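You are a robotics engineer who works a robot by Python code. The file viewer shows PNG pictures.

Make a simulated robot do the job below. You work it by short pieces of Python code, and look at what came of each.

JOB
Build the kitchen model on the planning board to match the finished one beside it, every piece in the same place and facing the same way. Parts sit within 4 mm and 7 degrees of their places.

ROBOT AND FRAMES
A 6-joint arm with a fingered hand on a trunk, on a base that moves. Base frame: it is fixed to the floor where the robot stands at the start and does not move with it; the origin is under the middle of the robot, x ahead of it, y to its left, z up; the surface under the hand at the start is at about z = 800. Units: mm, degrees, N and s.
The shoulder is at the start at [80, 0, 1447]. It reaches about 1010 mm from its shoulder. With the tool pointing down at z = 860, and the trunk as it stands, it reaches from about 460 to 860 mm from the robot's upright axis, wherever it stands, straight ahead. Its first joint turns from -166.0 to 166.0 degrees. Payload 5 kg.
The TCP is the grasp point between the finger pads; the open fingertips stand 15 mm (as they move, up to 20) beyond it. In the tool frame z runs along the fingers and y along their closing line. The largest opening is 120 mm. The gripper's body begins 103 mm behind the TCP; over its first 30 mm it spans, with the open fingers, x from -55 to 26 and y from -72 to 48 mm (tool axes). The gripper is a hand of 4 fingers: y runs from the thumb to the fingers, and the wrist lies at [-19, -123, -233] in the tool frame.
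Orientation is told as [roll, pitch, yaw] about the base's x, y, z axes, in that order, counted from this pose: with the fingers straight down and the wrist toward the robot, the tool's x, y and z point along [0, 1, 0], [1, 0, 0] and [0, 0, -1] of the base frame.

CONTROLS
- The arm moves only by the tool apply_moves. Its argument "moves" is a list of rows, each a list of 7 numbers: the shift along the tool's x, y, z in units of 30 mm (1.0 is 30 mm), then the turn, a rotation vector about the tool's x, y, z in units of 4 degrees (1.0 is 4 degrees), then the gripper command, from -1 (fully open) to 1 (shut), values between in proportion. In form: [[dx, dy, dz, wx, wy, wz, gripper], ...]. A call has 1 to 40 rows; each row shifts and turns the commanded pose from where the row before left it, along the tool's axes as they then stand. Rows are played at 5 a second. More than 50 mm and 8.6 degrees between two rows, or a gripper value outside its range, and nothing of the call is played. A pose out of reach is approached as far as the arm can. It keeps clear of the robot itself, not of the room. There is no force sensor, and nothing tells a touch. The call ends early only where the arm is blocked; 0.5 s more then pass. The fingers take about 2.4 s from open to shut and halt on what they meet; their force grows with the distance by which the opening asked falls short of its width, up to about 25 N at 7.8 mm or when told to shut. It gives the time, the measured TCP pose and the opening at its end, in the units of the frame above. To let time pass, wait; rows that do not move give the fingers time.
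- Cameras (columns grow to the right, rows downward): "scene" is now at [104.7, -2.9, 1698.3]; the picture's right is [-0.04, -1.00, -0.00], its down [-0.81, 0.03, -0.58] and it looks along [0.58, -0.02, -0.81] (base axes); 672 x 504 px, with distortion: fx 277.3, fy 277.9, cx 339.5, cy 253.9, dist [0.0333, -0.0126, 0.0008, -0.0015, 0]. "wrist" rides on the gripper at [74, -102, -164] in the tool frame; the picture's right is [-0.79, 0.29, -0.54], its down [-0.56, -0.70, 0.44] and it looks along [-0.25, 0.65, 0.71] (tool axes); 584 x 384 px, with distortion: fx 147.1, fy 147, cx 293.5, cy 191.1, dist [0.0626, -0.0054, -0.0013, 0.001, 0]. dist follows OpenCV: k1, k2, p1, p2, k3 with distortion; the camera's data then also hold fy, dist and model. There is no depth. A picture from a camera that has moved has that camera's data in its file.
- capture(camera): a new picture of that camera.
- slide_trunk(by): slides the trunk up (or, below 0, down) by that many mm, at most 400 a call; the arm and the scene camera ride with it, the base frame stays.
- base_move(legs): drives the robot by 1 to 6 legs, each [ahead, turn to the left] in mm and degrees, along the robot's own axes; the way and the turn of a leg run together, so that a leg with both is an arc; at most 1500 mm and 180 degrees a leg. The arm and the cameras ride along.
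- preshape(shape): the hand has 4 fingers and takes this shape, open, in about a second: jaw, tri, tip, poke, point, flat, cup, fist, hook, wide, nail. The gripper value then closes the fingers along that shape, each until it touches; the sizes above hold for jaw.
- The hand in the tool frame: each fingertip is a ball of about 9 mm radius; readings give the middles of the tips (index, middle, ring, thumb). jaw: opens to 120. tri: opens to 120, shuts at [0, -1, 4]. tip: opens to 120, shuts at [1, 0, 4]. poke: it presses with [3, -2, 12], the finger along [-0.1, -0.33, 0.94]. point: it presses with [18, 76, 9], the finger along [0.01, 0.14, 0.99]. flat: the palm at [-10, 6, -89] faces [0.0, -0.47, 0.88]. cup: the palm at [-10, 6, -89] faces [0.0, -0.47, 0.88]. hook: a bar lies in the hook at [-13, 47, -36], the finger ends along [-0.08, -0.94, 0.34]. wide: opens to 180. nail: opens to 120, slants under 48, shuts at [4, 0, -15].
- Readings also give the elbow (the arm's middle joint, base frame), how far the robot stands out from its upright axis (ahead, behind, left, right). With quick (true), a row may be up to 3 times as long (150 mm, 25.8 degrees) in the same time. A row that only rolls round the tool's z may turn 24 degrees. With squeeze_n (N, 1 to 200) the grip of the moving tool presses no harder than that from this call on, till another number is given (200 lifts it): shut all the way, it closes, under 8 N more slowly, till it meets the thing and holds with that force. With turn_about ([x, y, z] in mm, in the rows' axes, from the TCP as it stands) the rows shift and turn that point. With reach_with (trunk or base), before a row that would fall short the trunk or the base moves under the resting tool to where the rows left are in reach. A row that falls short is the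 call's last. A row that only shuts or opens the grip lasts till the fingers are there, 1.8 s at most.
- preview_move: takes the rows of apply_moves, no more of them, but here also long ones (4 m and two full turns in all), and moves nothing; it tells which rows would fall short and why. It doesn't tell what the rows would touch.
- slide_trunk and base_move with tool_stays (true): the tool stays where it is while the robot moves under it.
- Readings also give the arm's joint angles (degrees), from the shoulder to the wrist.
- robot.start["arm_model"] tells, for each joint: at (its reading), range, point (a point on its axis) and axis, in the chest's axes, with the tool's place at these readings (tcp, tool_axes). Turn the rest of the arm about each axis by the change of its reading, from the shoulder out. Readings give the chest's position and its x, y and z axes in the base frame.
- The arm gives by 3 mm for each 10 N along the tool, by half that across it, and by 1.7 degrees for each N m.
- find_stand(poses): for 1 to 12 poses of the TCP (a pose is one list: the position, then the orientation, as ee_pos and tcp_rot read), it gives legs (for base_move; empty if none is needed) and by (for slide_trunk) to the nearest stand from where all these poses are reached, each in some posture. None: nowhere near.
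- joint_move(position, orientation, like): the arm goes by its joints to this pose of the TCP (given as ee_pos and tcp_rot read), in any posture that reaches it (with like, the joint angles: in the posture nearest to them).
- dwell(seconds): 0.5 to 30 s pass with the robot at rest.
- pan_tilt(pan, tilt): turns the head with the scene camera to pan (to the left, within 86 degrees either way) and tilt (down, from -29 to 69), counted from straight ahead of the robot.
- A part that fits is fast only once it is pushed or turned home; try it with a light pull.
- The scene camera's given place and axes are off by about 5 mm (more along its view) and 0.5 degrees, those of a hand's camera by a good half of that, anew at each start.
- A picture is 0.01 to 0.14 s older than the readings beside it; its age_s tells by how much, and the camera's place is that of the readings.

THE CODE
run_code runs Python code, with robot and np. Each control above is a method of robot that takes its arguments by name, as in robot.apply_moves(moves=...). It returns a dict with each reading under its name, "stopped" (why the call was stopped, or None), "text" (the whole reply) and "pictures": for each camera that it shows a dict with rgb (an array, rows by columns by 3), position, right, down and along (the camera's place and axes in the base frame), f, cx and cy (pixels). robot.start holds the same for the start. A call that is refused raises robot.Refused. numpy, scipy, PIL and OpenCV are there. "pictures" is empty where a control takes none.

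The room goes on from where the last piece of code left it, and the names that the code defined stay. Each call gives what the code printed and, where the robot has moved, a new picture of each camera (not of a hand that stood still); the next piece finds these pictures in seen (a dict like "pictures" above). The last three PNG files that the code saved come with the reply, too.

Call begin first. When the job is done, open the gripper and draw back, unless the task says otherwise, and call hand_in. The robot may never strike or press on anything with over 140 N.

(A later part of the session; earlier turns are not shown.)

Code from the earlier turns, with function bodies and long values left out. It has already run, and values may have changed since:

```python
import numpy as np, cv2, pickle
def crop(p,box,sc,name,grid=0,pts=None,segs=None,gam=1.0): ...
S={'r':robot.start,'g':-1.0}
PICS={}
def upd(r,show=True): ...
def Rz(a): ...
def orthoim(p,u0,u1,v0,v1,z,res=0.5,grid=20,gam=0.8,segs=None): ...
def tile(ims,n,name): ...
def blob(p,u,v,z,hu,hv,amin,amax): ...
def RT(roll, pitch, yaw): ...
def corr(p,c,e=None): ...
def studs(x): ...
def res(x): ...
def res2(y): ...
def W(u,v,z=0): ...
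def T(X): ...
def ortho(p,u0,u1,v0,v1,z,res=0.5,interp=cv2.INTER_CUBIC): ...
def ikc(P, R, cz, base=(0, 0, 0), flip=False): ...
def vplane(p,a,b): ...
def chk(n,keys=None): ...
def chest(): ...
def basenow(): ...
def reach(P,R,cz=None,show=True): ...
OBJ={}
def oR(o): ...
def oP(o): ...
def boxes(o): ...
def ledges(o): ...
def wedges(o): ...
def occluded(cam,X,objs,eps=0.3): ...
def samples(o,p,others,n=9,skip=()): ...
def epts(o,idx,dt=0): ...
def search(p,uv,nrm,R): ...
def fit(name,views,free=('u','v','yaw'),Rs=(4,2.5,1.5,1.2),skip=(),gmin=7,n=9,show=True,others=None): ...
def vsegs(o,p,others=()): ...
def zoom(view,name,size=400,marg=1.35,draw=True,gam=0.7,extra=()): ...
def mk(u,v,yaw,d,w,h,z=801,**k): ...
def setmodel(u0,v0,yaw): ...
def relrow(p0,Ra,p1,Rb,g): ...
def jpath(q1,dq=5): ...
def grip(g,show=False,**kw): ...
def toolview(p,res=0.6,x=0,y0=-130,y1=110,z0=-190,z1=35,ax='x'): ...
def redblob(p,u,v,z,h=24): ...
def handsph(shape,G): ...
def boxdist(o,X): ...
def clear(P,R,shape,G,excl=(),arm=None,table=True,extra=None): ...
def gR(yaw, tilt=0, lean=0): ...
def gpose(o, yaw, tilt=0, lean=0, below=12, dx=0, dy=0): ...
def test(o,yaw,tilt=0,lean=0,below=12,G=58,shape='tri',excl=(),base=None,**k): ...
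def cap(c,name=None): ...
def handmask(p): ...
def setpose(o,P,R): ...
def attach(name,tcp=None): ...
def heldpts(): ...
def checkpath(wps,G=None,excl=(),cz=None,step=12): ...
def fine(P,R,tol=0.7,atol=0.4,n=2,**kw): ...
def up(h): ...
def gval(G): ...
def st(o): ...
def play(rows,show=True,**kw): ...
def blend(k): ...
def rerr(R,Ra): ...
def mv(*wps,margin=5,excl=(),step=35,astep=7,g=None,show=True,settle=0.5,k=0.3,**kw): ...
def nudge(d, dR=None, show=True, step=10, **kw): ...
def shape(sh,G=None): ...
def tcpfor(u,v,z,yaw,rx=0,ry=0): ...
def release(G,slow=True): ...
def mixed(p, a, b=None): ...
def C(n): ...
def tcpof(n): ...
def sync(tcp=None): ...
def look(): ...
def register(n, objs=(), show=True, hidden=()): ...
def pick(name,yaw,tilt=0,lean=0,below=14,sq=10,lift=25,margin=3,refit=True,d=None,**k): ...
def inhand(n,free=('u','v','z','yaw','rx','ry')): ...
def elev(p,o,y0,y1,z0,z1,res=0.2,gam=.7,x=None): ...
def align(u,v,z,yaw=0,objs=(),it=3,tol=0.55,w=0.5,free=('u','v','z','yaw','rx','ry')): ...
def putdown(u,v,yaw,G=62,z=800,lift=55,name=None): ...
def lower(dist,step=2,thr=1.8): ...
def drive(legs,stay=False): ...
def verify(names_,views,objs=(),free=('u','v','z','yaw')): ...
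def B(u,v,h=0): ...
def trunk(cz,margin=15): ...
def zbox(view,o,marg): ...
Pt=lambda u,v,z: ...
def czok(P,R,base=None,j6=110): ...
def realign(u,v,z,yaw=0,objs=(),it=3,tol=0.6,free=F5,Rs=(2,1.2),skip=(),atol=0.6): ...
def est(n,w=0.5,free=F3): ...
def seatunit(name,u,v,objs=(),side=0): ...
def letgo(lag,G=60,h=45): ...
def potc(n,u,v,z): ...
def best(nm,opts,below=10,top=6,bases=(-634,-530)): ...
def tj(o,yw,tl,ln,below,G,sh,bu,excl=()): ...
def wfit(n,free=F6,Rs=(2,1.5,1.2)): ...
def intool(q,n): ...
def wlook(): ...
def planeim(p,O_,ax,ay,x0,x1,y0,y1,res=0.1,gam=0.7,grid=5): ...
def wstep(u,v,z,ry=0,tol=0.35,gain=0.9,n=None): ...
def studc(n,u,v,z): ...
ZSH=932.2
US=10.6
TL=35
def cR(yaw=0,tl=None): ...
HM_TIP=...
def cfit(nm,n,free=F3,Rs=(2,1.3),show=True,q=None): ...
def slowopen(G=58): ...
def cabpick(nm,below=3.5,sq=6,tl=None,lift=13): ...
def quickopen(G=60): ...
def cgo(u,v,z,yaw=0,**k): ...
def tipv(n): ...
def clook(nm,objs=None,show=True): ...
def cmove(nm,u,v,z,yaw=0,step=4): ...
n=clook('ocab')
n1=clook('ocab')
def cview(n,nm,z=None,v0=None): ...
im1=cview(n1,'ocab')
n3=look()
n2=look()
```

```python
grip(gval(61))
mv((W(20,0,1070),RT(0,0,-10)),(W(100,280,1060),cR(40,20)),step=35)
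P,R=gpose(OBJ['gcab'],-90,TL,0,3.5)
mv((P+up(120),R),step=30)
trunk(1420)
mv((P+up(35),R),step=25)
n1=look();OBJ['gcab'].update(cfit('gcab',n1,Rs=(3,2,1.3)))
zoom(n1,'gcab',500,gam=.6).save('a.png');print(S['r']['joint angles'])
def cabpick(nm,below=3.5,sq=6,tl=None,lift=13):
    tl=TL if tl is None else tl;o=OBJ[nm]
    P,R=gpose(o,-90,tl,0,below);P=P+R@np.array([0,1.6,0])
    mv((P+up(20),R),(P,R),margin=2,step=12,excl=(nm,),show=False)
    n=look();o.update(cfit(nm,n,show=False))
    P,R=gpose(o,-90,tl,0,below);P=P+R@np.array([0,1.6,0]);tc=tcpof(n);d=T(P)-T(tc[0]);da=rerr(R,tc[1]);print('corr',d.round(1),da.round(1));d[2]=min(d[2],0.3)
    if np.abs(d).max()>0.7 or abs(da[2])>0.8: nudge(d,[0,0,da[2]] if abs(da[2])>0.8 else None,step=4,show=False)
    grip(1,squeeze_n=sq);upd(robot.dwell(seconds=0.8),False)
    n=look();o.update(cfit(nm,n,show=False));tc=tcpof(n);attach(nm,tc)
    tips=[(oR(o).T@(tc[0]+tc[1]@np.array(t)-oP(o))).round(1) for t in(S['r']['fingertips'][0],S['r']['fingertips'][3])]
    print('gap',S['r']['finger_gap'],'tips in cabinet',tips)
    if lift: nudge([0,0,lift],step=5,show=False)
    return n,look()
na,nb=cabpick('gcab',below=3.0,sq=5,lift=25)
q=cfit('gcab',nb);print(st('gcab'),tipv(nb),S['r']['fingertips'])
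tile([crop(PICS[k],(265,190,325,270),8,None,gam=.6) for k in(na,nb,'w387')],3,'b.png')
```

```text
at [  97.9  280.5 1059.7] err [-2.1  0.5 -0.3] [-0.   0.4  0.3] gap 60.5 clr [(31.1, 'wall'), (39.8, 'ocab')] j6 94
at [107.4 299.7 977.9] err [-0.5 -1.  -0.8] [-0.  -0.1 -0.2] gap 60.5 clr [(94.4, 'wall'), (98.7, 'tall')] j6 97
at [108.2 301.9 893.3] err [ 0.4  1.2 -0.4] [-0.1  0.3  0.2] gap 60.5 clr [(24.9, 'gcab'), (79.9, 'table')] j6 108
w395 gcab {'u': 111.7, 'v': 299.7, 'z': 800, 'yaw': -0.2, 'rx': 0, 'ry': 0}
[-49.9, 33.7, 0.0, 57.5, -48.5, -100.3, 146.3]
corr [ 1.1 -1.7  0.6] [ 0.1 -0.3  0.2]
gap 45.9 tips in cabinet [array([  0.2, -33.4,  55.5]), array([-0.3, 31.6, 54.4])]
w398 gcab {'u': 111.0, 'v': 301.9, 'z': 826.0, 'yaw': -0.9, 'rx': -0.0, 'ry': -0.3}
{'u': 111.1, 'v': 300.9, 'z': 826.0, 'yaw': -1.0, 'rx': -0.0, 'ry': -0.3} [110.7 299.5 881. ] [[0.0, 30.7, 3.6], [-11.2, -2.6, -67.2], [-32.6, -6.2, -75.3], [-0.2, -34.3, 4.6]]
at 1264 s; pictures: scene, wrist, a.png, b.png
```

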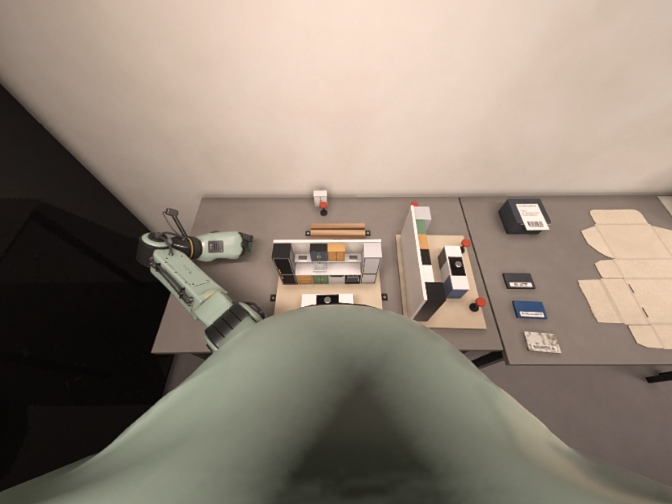

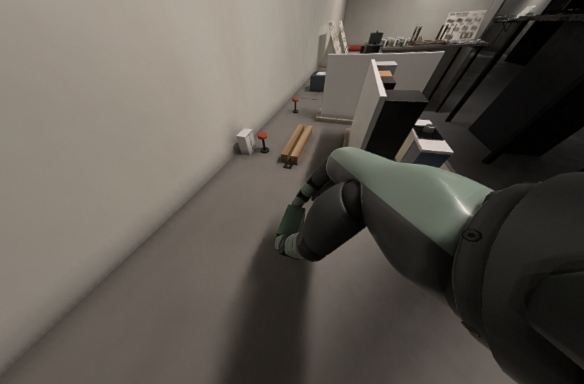

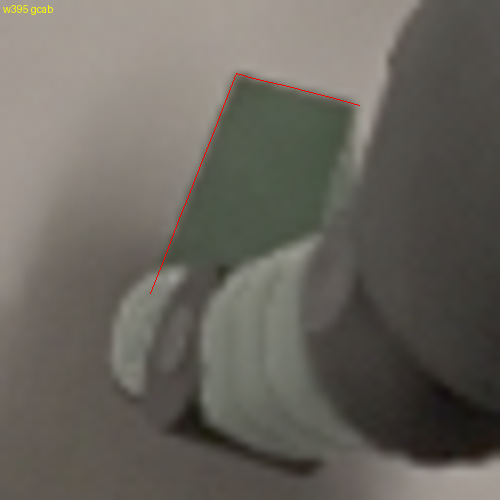

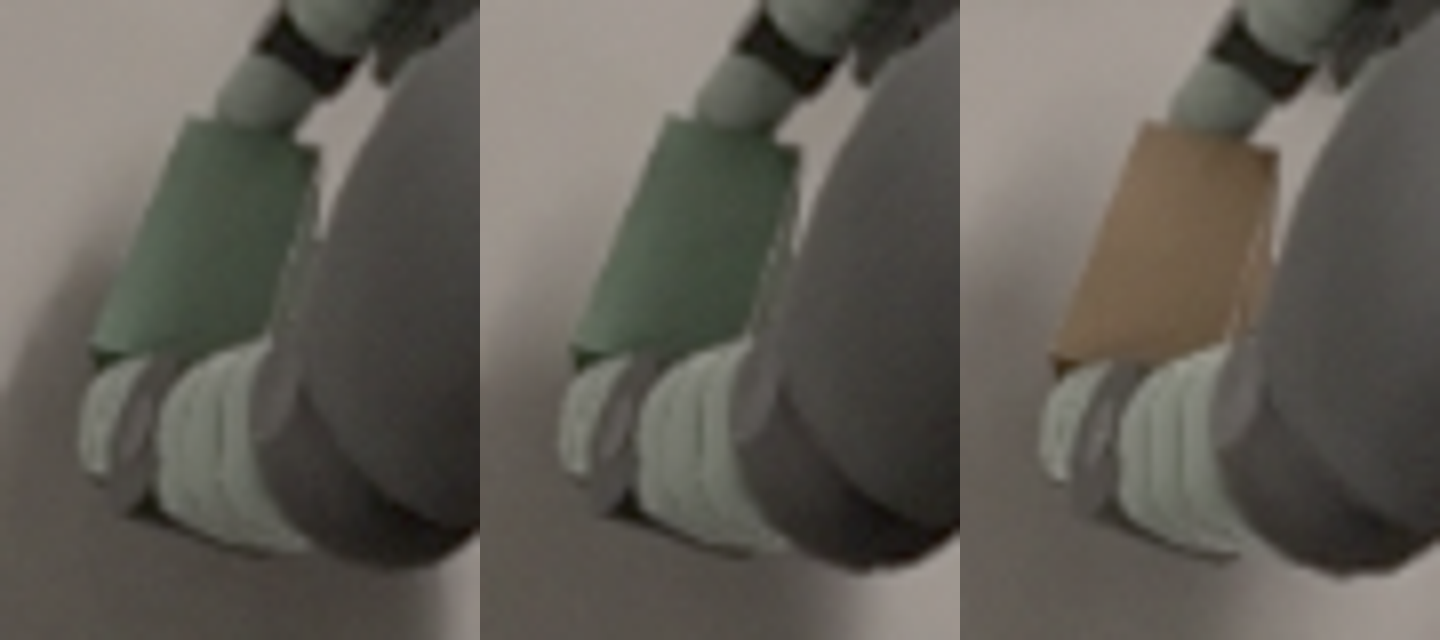

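```python
sync(tcpof(nb));OBJ['gcab'].update(v=float(tipv(nb)[1])-0.4);attach('gcab',tcpof(nb))
REG2=['wall','tall','fridge','itop','dcab']
mv(tcpfor(110,290,890,20),step=25,astep=5)
trunk(1500)
mv(tcpfor(100,250,1015,30),step=25,astep=5)
trunk(1550)
mv(tcpfor(30,20,1022,20),tcpfor(-21,-71,1018,5),step=24,astep=4)
mv(tcpfor(-21,-71,1000,0),step=15,astep=4)
trunk(1470)
mv(tcpfor(-21,-71.5,955,0),step=10,margin=2)
n=clook('gcab')
print(S['r']['fingertips'],S['r']['joint angles'])
for z in(944,945,946,947,948):
    P,R=tcpfor(US,-76.8,z,0);print(z,clear(P,R,'tip',44,('gcab',))[:3],clear(P,R,'tip',60,('gcab',))[:2])
def cview2(n,nm,z=None,u0=-40):
    o=OBJ[nm];z=o['z']+58.5 if z is None else z;sg=[s for k in(nm,'fridge','tall','ocab','dcab') for s in wedges(OBJ[k]) if abs(s[0][2]-z)<1.6 and abs(s[1][2]-z)<1.6]
    return orthoim(C(n),u0,40,o['v']-65,o['v']+65,z,0.13,grid=5,gam=.55,segs=sg)
tile([cview2(n,'gcab'),cview2(n,'gcab',992)],1,'a.png')
```

```text
at [108.  288.1 949.6] err [-0.2 -0.2  1.2] [ 0.2 -0.2 -0.2] gap 45.9 clr [(38.5, 'table'), (57.0, 'wall')] j6 99
at [  99.6  247.8 1072.6] err [ 1.1 -0.2 -0.8] [ 0.   0.2 -0.1] gap 46.2 clr [(55.0, 'wall'), (58.0, 'tall')] j6 93
Traceback (most recent call last):
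  File "code190", line 7, in <module>
    mv(tcpfor(30,20,1022,20),tcpfor(-21,-71,1018,5),step=24,astep=4)
    ~~^^^^^^^^^^^^^^^^^^^^^^^^^^^^^^^^^^^^^^^^^^^^^^^^^^^^^^^^^^^^^^
RuntimeError: not moved: clearance [(21.7, 'wall'), (25.6, 'fridge'), (27.4, 'tall')] unreachable (array([ -23.,  -72., 1076.]), array([-16., -15., 130., -42., -88., 103.]), np.float64(0.0)) j6 88
at 1272 s; pictures: scene, wrist
```

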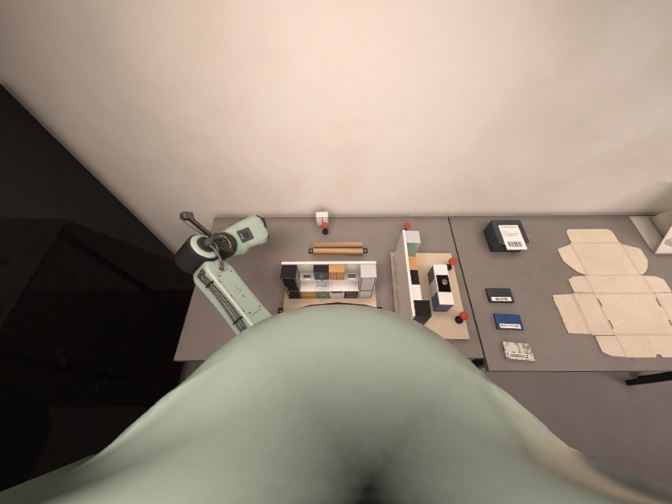

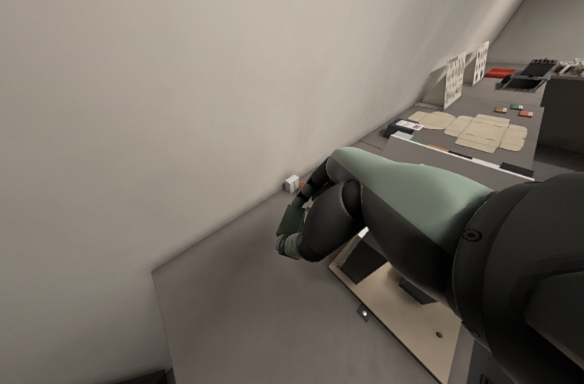

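```python
drive([[-60,0]])
mv(tcpfor(10,20,1022,20),tcpfor(-21,-71,1018,5),step=24,astep=4)
mv(tcpfor(-21,-71,1000,0),step=15,astep=4)
trunk(1490)
mv(tcpfor(-21,-71.5,955,0),step=10,margin=2)
n=clook('gcab')
print(S['r']['fingertips'],S['r']['joint angles'])
for z in(944,945,946,947,948):
    P,R=tcpfor(US,-76.8,z,0);print(z,clear(P,R,'tip',44,('gcab',))[:3],clear(P,R,'tip',60,('gcab',))[:2])
def cview2(n,nm,z=None,u0=-40):
    o=OBJ[nm];z=o['z']+58.5 if z is None else z;sg=[s for k in(nm,'fridge','tall','ocab','dcab') for s in wedges(OBJ[k]) if abs(s[0][2]-z)<1.6 and abs(s[1][2]-z)<1.6]
    return orthoim(C(n),u0,40,o['v']-65,o['v']+65,z,0.13,grid=5,gam=.55,segs=sg)
tile([cview2(n,'gcab'),cview2(n,'gcab',992)],1,'a.png')
```

```text
base [-570.  -31. 1552.] -0.1 None tcp [  39.  249. 1073.]
at [ -23.2  -73.9 1077.3] err [ 0.  -1.7  0.9] [-0.  -0.2  0.1] gap 46.4 clr [(19.5, 'wall'), (24.3, 'tall')] j6 87
at [ -22.8  -73.3 1057.4] err [ 0.5 -1.3 -1. ] [-0.1  0.3 -0.2] gap 46.6 clr [(9.3, 'fridge'), (10.4, 'ocab')] j6 89
at [ -23.5  -72.1 1014.3] err [-0.2  0.4  0.9] [-0.1 -0.2  0. ] gap 46.0 clr [(4.6, 'ocab'), (5.3, 'fridge')] j6 95
w399 model {'u': -20.6, 'v': -68.8, 'z': 956.6, 'yaw': -0.0, 'rx': -0.0, 'ry': -0.3} fit [-19.9, -69.9, 0.1] tips [ -20.4  -68.3 1012.4]
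[[0.0, 30.7, 3.6], [-11.2, -2.6, -67.2], [-32.6, -6.2, -75.3], [1.7, -34.4, 3.9]] [-14.9, -5.2, 0.0, 120.8, -44.3, -90.8, 105.2]
944 [(-4.1, 'fridge'), (-2.2, 'ocab'), (2.4, 'wall')] [(-4.0, 'fridge'), (-2.2, 'ocab')]
945 [(-3.1, 'fridge'), (-1.2, 'ocab'), (2.4, 'wall')] [(-3.0, 'fridge'), (-1.2, 'ocab')]
946 [(-2.1, 'fridge'), (-0.2, 'ocab'), (2.6, 'wall')] [(-2.0, 'fridge'), (-0.2, 'ocab')]
947 [(-1.1, 'fridge'), (0.8, 'ocab'), (2.8, 'wall')] [(-1.0, 'fridge'), (0.8, 'ocab')]
948 [(-0.1, 'fridge'), (1.8, 'ocab'), (3.1, 'wall')] [(-0.0, 'fridge'), (1.8, 'ocab')]
at 1283 s; pictures: scene, wrist, a.png
```

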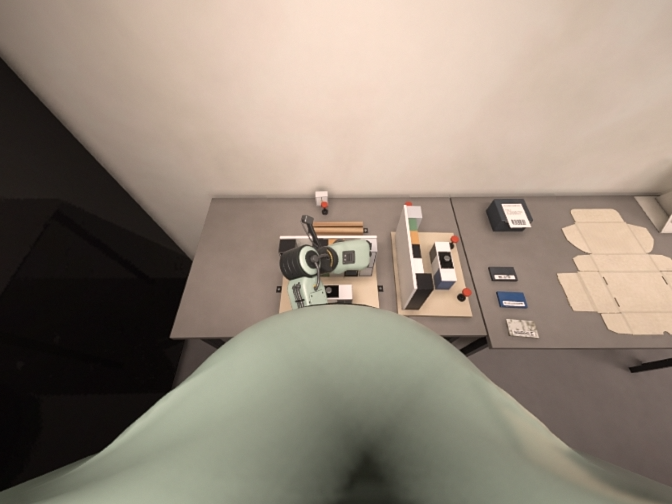

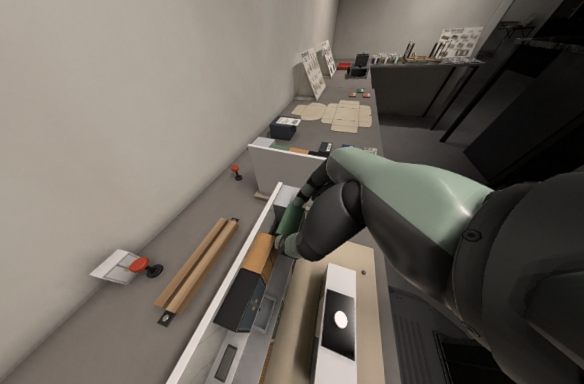

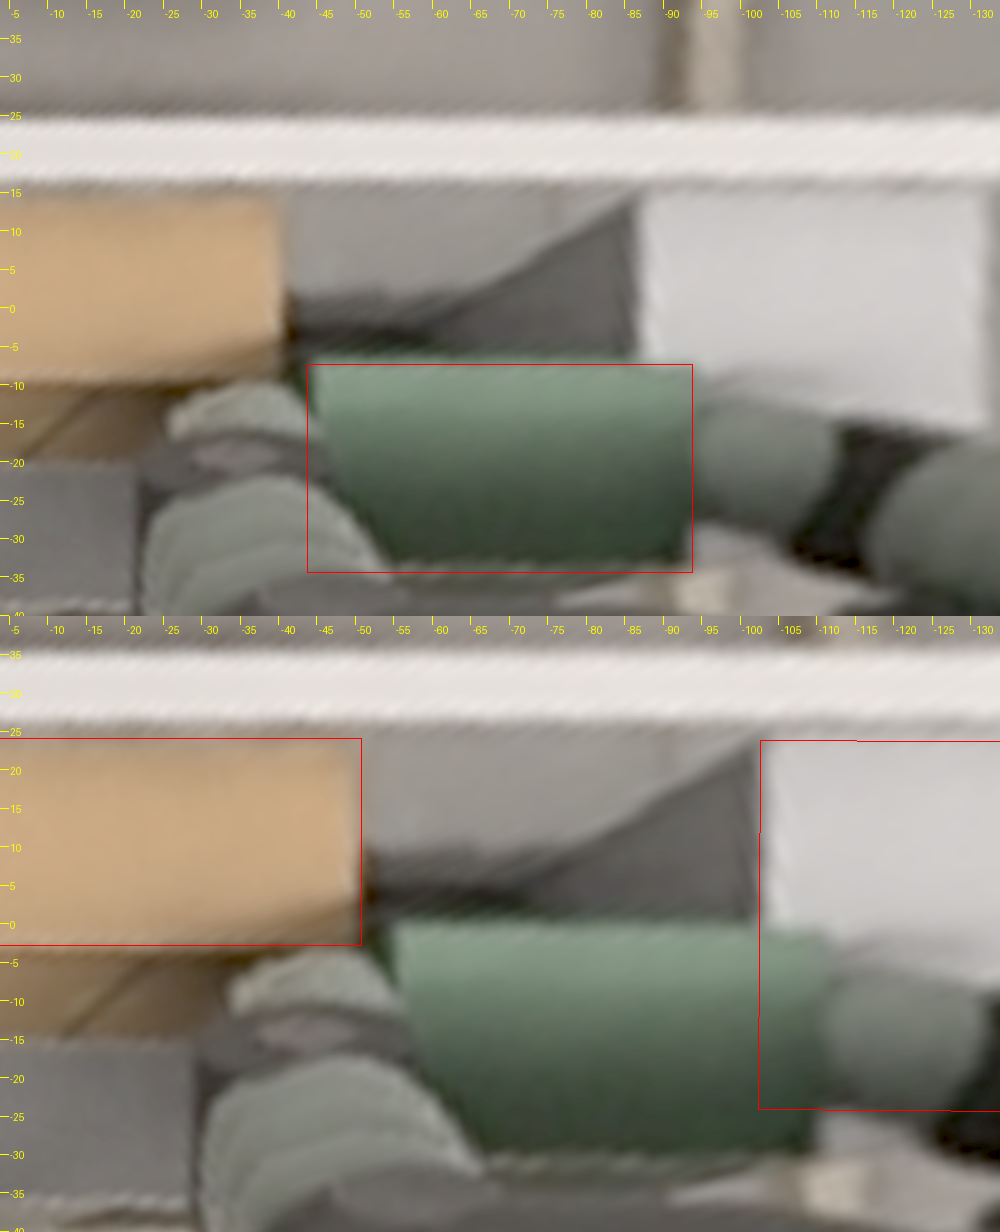

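```python
OBJ['gcab'].update(u=-20.1,v=-68.9,yaw=-0.4);attach('gcab',tcpof(n))
cmove('gcab',-19.5,-75.5,952);n1=clook('gcab')
cmove('gcab',-18,-76.8,951);n2=clook('gcab')
if abs(OBJ['gcab']['v']+76.8)>0.5: cmove('gcab',-18,-76.8,951);n2=clook('gcab')
im=cview2(n2,'gcab')
nudge([7,0,0],step=2,show=False);n3=clook('gcab')
tile([im,cview2(n3,'gcab')],1,'a.png')
tile([crop(PICS[k],(255,180,330,280),7,None,gam=.6) for k in(n,n2,n3)],3,'b.png')
```

```text
w400 model {'u': -19.5, 'v': -75.2, 'z': 952.1, 'yaw': -0.4, 'rx': -0.0, 'ry': -0.3} fit [-19.8, -75.9, 1.4] tips [ -20.9  -74.7 1007.7]
w401 model {'u': -17.3, 'v': -76.2, 'z': 951.0, 'yaw': -0.3, 'rx': -0.0, 'ry': -0.3} fit [-17.6, -76.8, 1.8] tips [ -18.6  -75.7 1006.6]
w402 model {'u': -18.1, 'v': -77.5, 'z': 951.1, 'yaw': -0.4, 'rx': 0.1, 'ry': -0.3} fit [-18.2, -78.0, 0.5] tips [ -19.1  -77.2 1006.8]
w403 model {'u': -12.0, 'v': -76.8, 'z': 950.9, 'yaw': -0.4, 'rx': -0.1, 'ry': -0.2} fit [-12.2, -77.1, 1.1] tips [ -13.   -76.3 1006.6]
at 1288 s; pictures: scene, wrist, a.png, b.png
```

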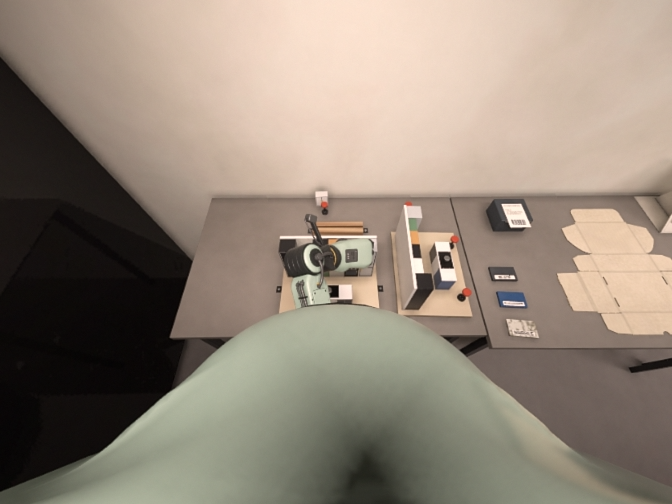

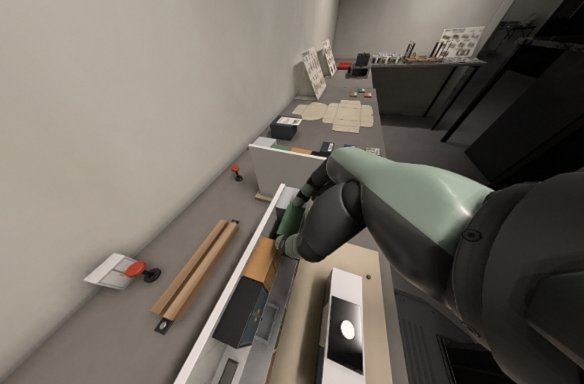

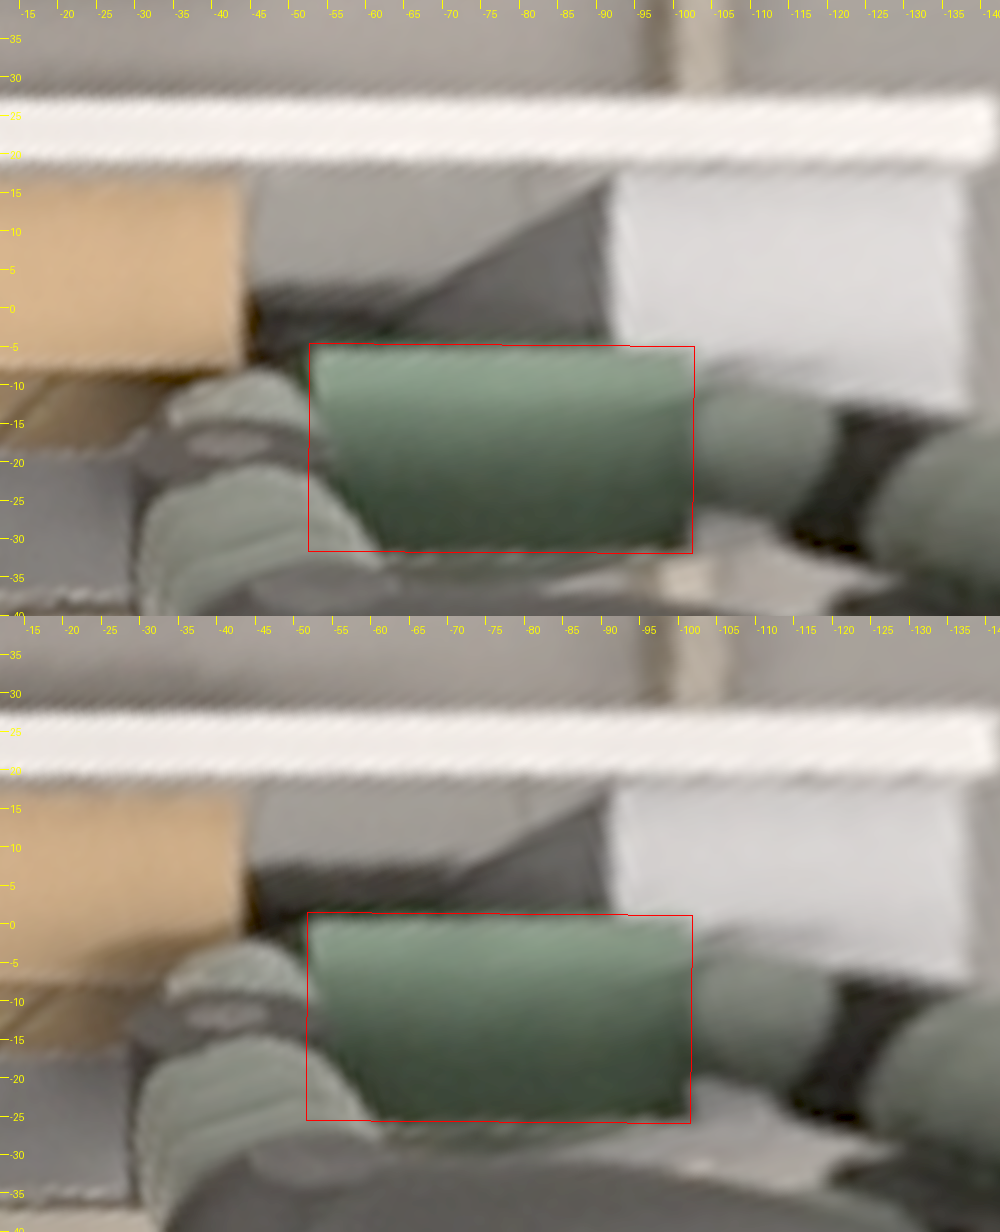

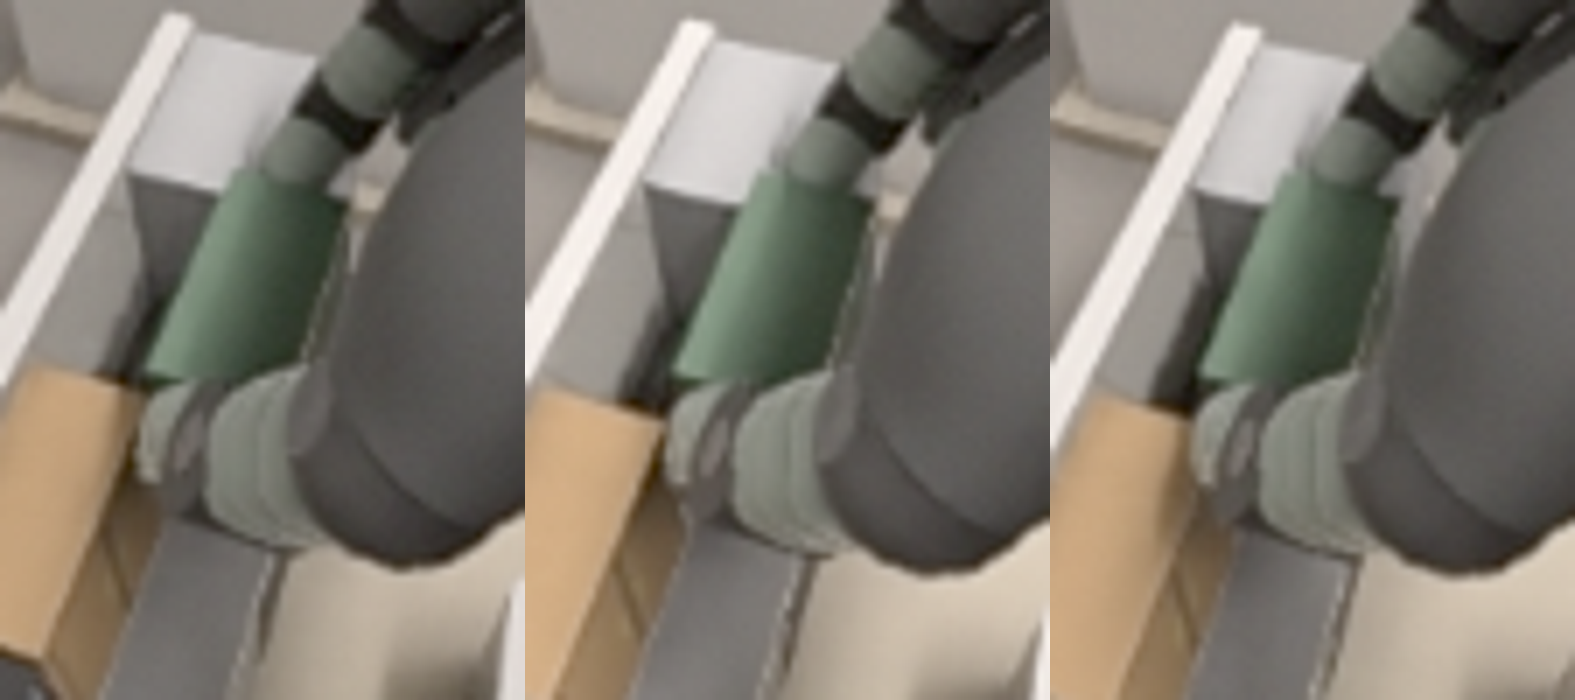

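```python
cmove('gcab',-2,-76.8,950.5,step=2.5);n1=clook('gcab')
cmove('gcab',7,-76.8,949.5,step=2.5);n2=clook('gcab')
cmove('gcab',10.6,-76.8,948.5,step=2);n3=clook('gcab')
tile([cview2(n2,'gcab',u0=-20),cview2(n3,'gcab',u0=-20)],1,'a.png')
tile([crop(PICS[k],(255,180,330,280),7,None,gam=.6) for k in(n1,n2,n3)],3,'b.png');print(S['r']['fingertips'])
```

```text
w404 model {'u': -1.7, 'v': -77.3, 'z': 950.9, 'yaw': -0.4, 'rx': -0.1, 'ry': -0.3} fit [-2.0, -77.8, 1.4] tips [  -2.7  -76.8 1006.6]
w405 model {'u': 6.9, 'v': -77.7, 'z': 952.4, 'yaw': -0.6, 'rx': -0.3, 'ry': -0.6} fit [7.3, -78.0, -0.0] tips [   6.   -77.  1007.9]
w406 model {'u': 10.2, 'v': -76.8, 'z': 950.5, 'yaw': 0.4, 'rx': -0.7, 'ry': -0.8} fit [10.6, -77.6, 1.5] tips [   9.1  -75.8 1006. ]
[[0.0, 30.7, 3.6], [-11.2, -2.6, -67.2], [-32.6, -6.2, -75.3], [0.8, -34.1, 4.0]]
at 1293 s; pictures: scene, wrist, a.png, b.png
```

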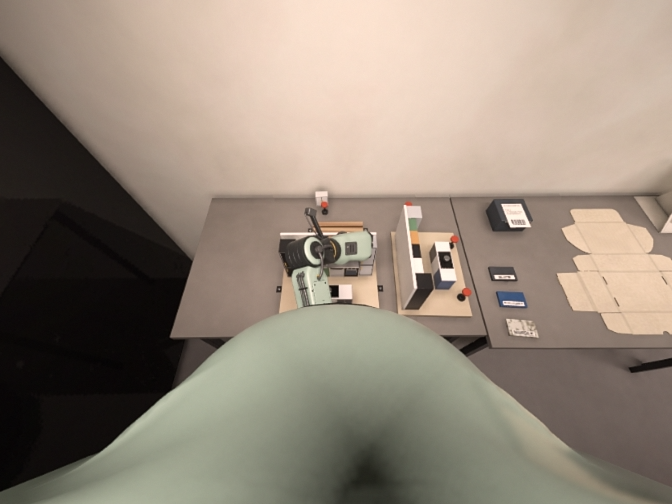

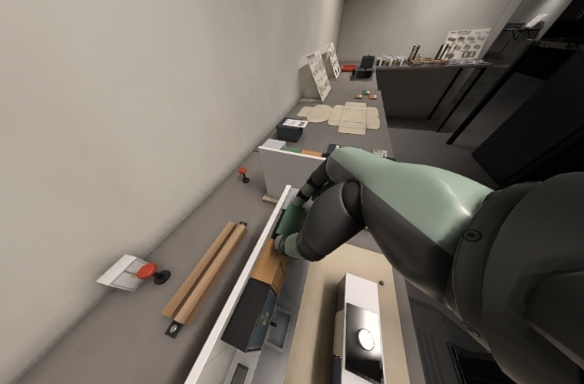

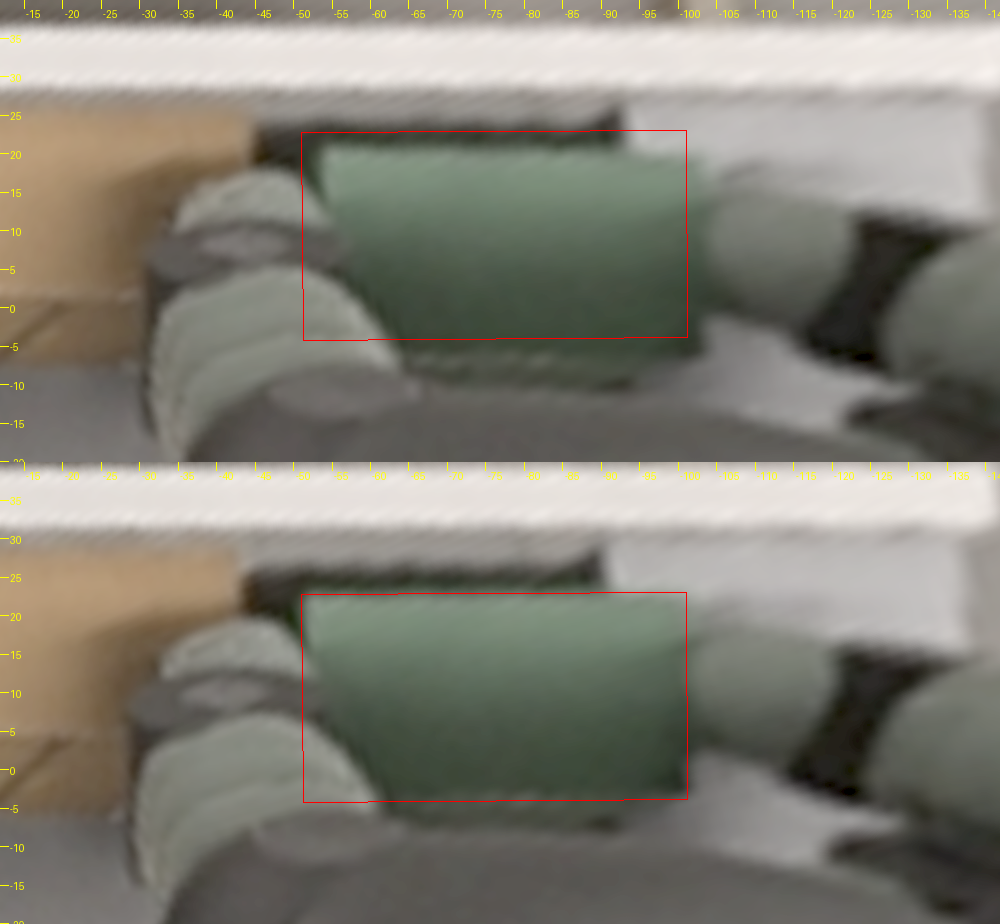

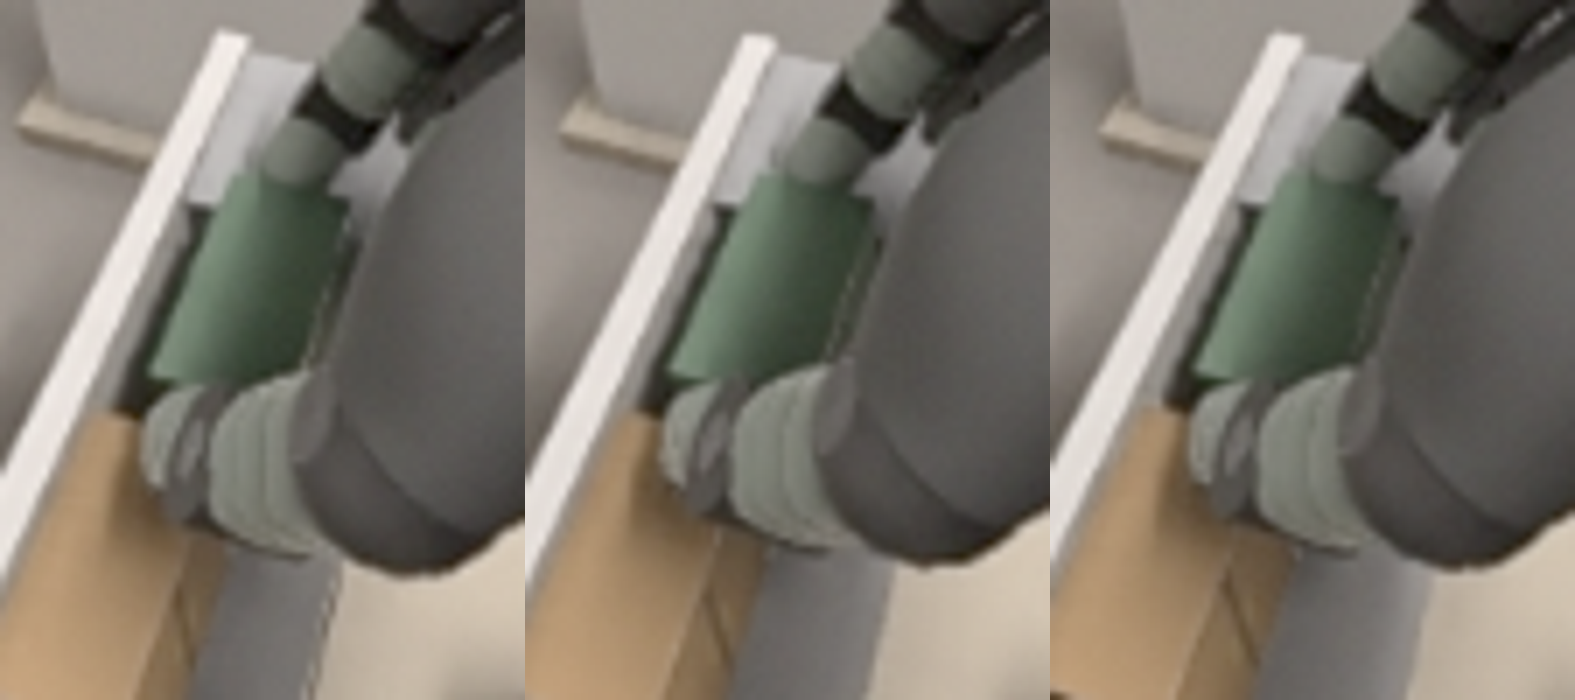

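```python
nudge([-7,0,0.5],step=2,show=False);n4=look()
nudge([-7,0,0],step=2,show=False);n5=look()
nudge([-9,0,0],step=2,show=False);n6=look()
for k in(n1,n2,n3,n4,n5,n6):
    PICS[k]['mask']=[HM_TIP];register(k,['tall','itop'],show=False)
    q=dict(OBJ['wall']);print(k,T(tcpof(k)[0]).round(1),end=' ');fit(q,[k],('ry',),Rs=(8,4,2,1.2),n=15,others=[b for kk,b in OBJ.items() if kk!='wall'])
tile([crop(PICS[k],(235,170,330,320),5,None,gam=.6) for k in('w403',n1,n2,n3,n4,n5,n6)],4,'b.png');print(S['r']['fingertips'])
```

```text
w404 [  -5.1  -78.7 1008.8]  {'ry': -0.3} n 46 views 1 med 0.1
w405 [   3.2  -78.6 1009.3]  {'ry': -0.4} n 20 views 1 med 0.05
w406 [   6.8  -77.5 1009.4]  {'ry': 0.9} n 18 views 1 med 0.12
w407 [   0.5  -78.3 1008.2]  {'ry': 1.5} n 44 views 1 med 0.07
w408 [  -5.5  -78.1 1007.9]  {'ry': -0.1} n 46 views 1 med 0.08
w409 [ -14.7  -77.8 1008.5]  {'ry': -0.4} n 46 views 1 med 0.07
[[0.8, 31.2, 3.5], [-11.2, -2.6, -67.2], [-32.6, -6.2, -75.3], [0.0, -34.2, 4.9]]
at 1298 s; pictures: scene, wrist, b.png
```

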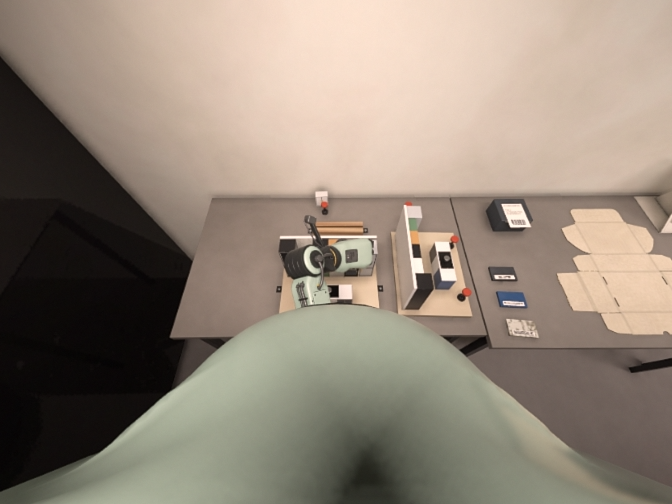

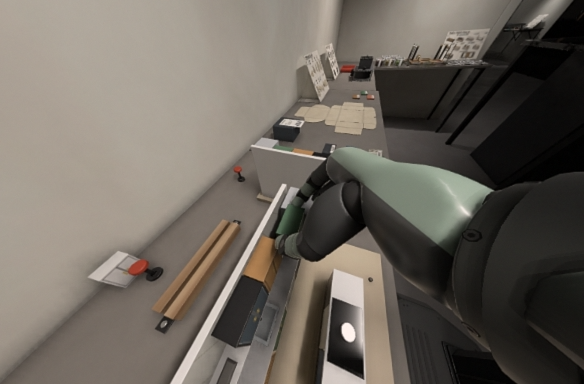

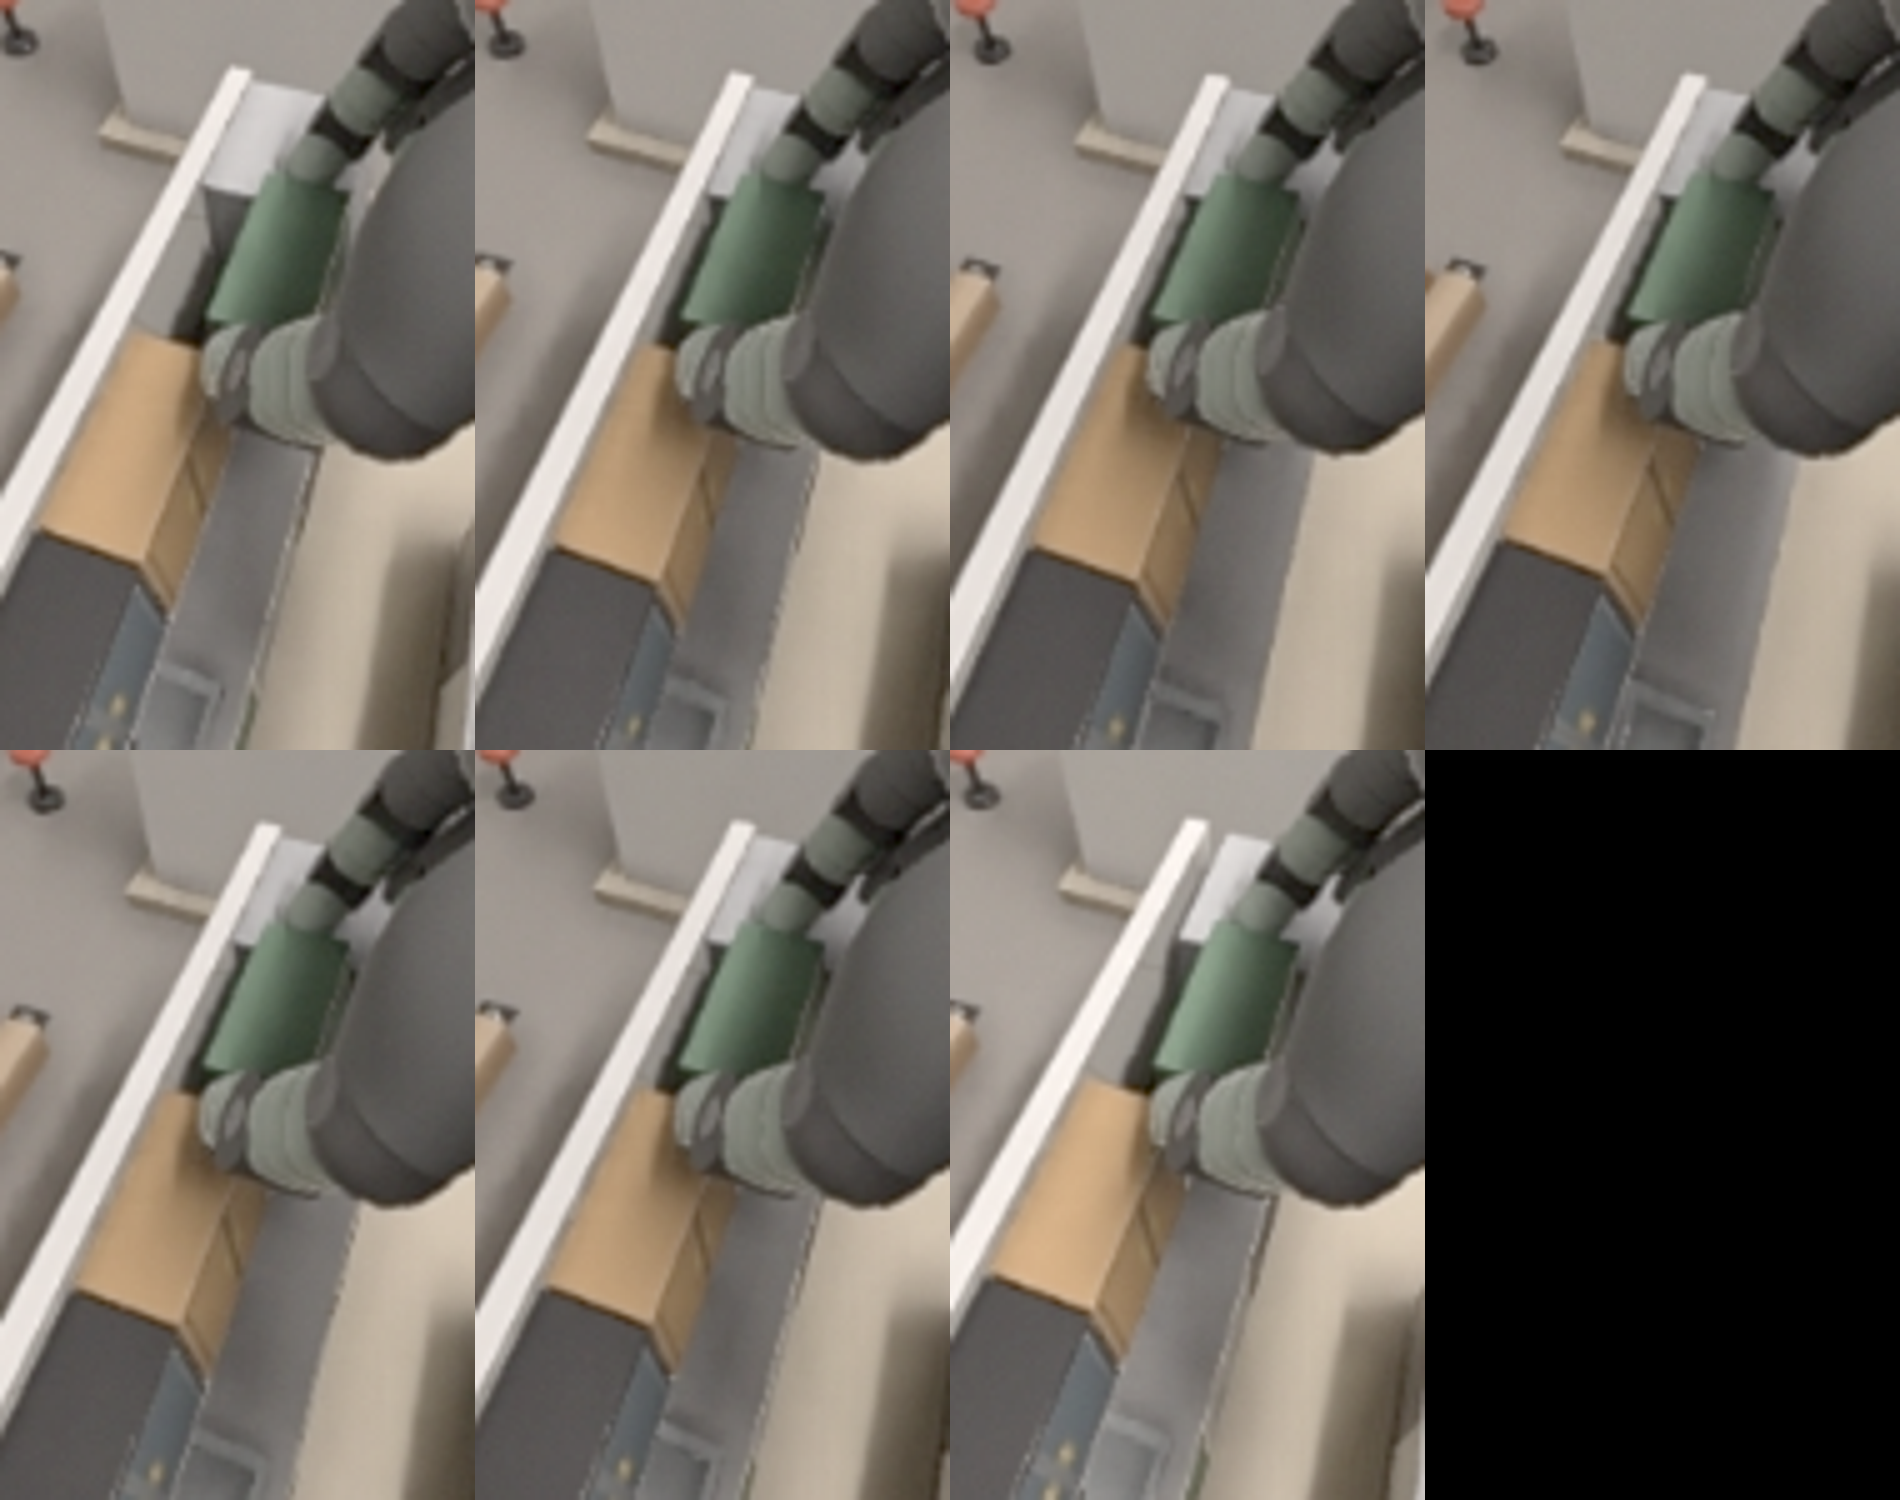

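```python
nudge([7.5,0,0.3],step=2,show=False);n7=look()
nudge([0,0.6,3],step=1.5,show=False);n8=look()
nudge([0,0,4],step=2,show=False);n9=look()
ims=[]
for k in('w399','w402','w403',n1,n6,n7,n8,n9):
    PICS[k]['mask']=[HM_TIP];register(k,['tall','itop'],show=False);print(k,T(tcpof(k)[0]).round(1))
    ims.append(orthoim(C(k),-30,45,-165,-40,993,0.25,grid=10,gam=.55,segs=[s for s in wedges(OBJ['fridge']) if min(s[0][2],s[1][2])>990]))
tile(ims,3,'a.png');print(S['r']['fingertips'])
```

```text
w399 [ -23.5  -70.5 1014.6]
w402 [ -21.7  -78.7 1008.6]
w403 [ -15.6  -78.5 1008. ]
w404 [  -5.1  -78.7 1008.8]
w409 [ -14.7  -77.8 1008.5]
w410 [  -7.   -77.8 1008.2]
w411 [  -7.2  -76.9 1008.4]
w412 [  -8.1  -76.8 1011. ]
[[0.7, 32.2, 4.3], [-11.2, -2.6, -67.2], [-32.6, -6.2, -75.3], [1.5, -32.7, 3.2]]
at 1302 s; pictures: scene, wrist, a.png
```

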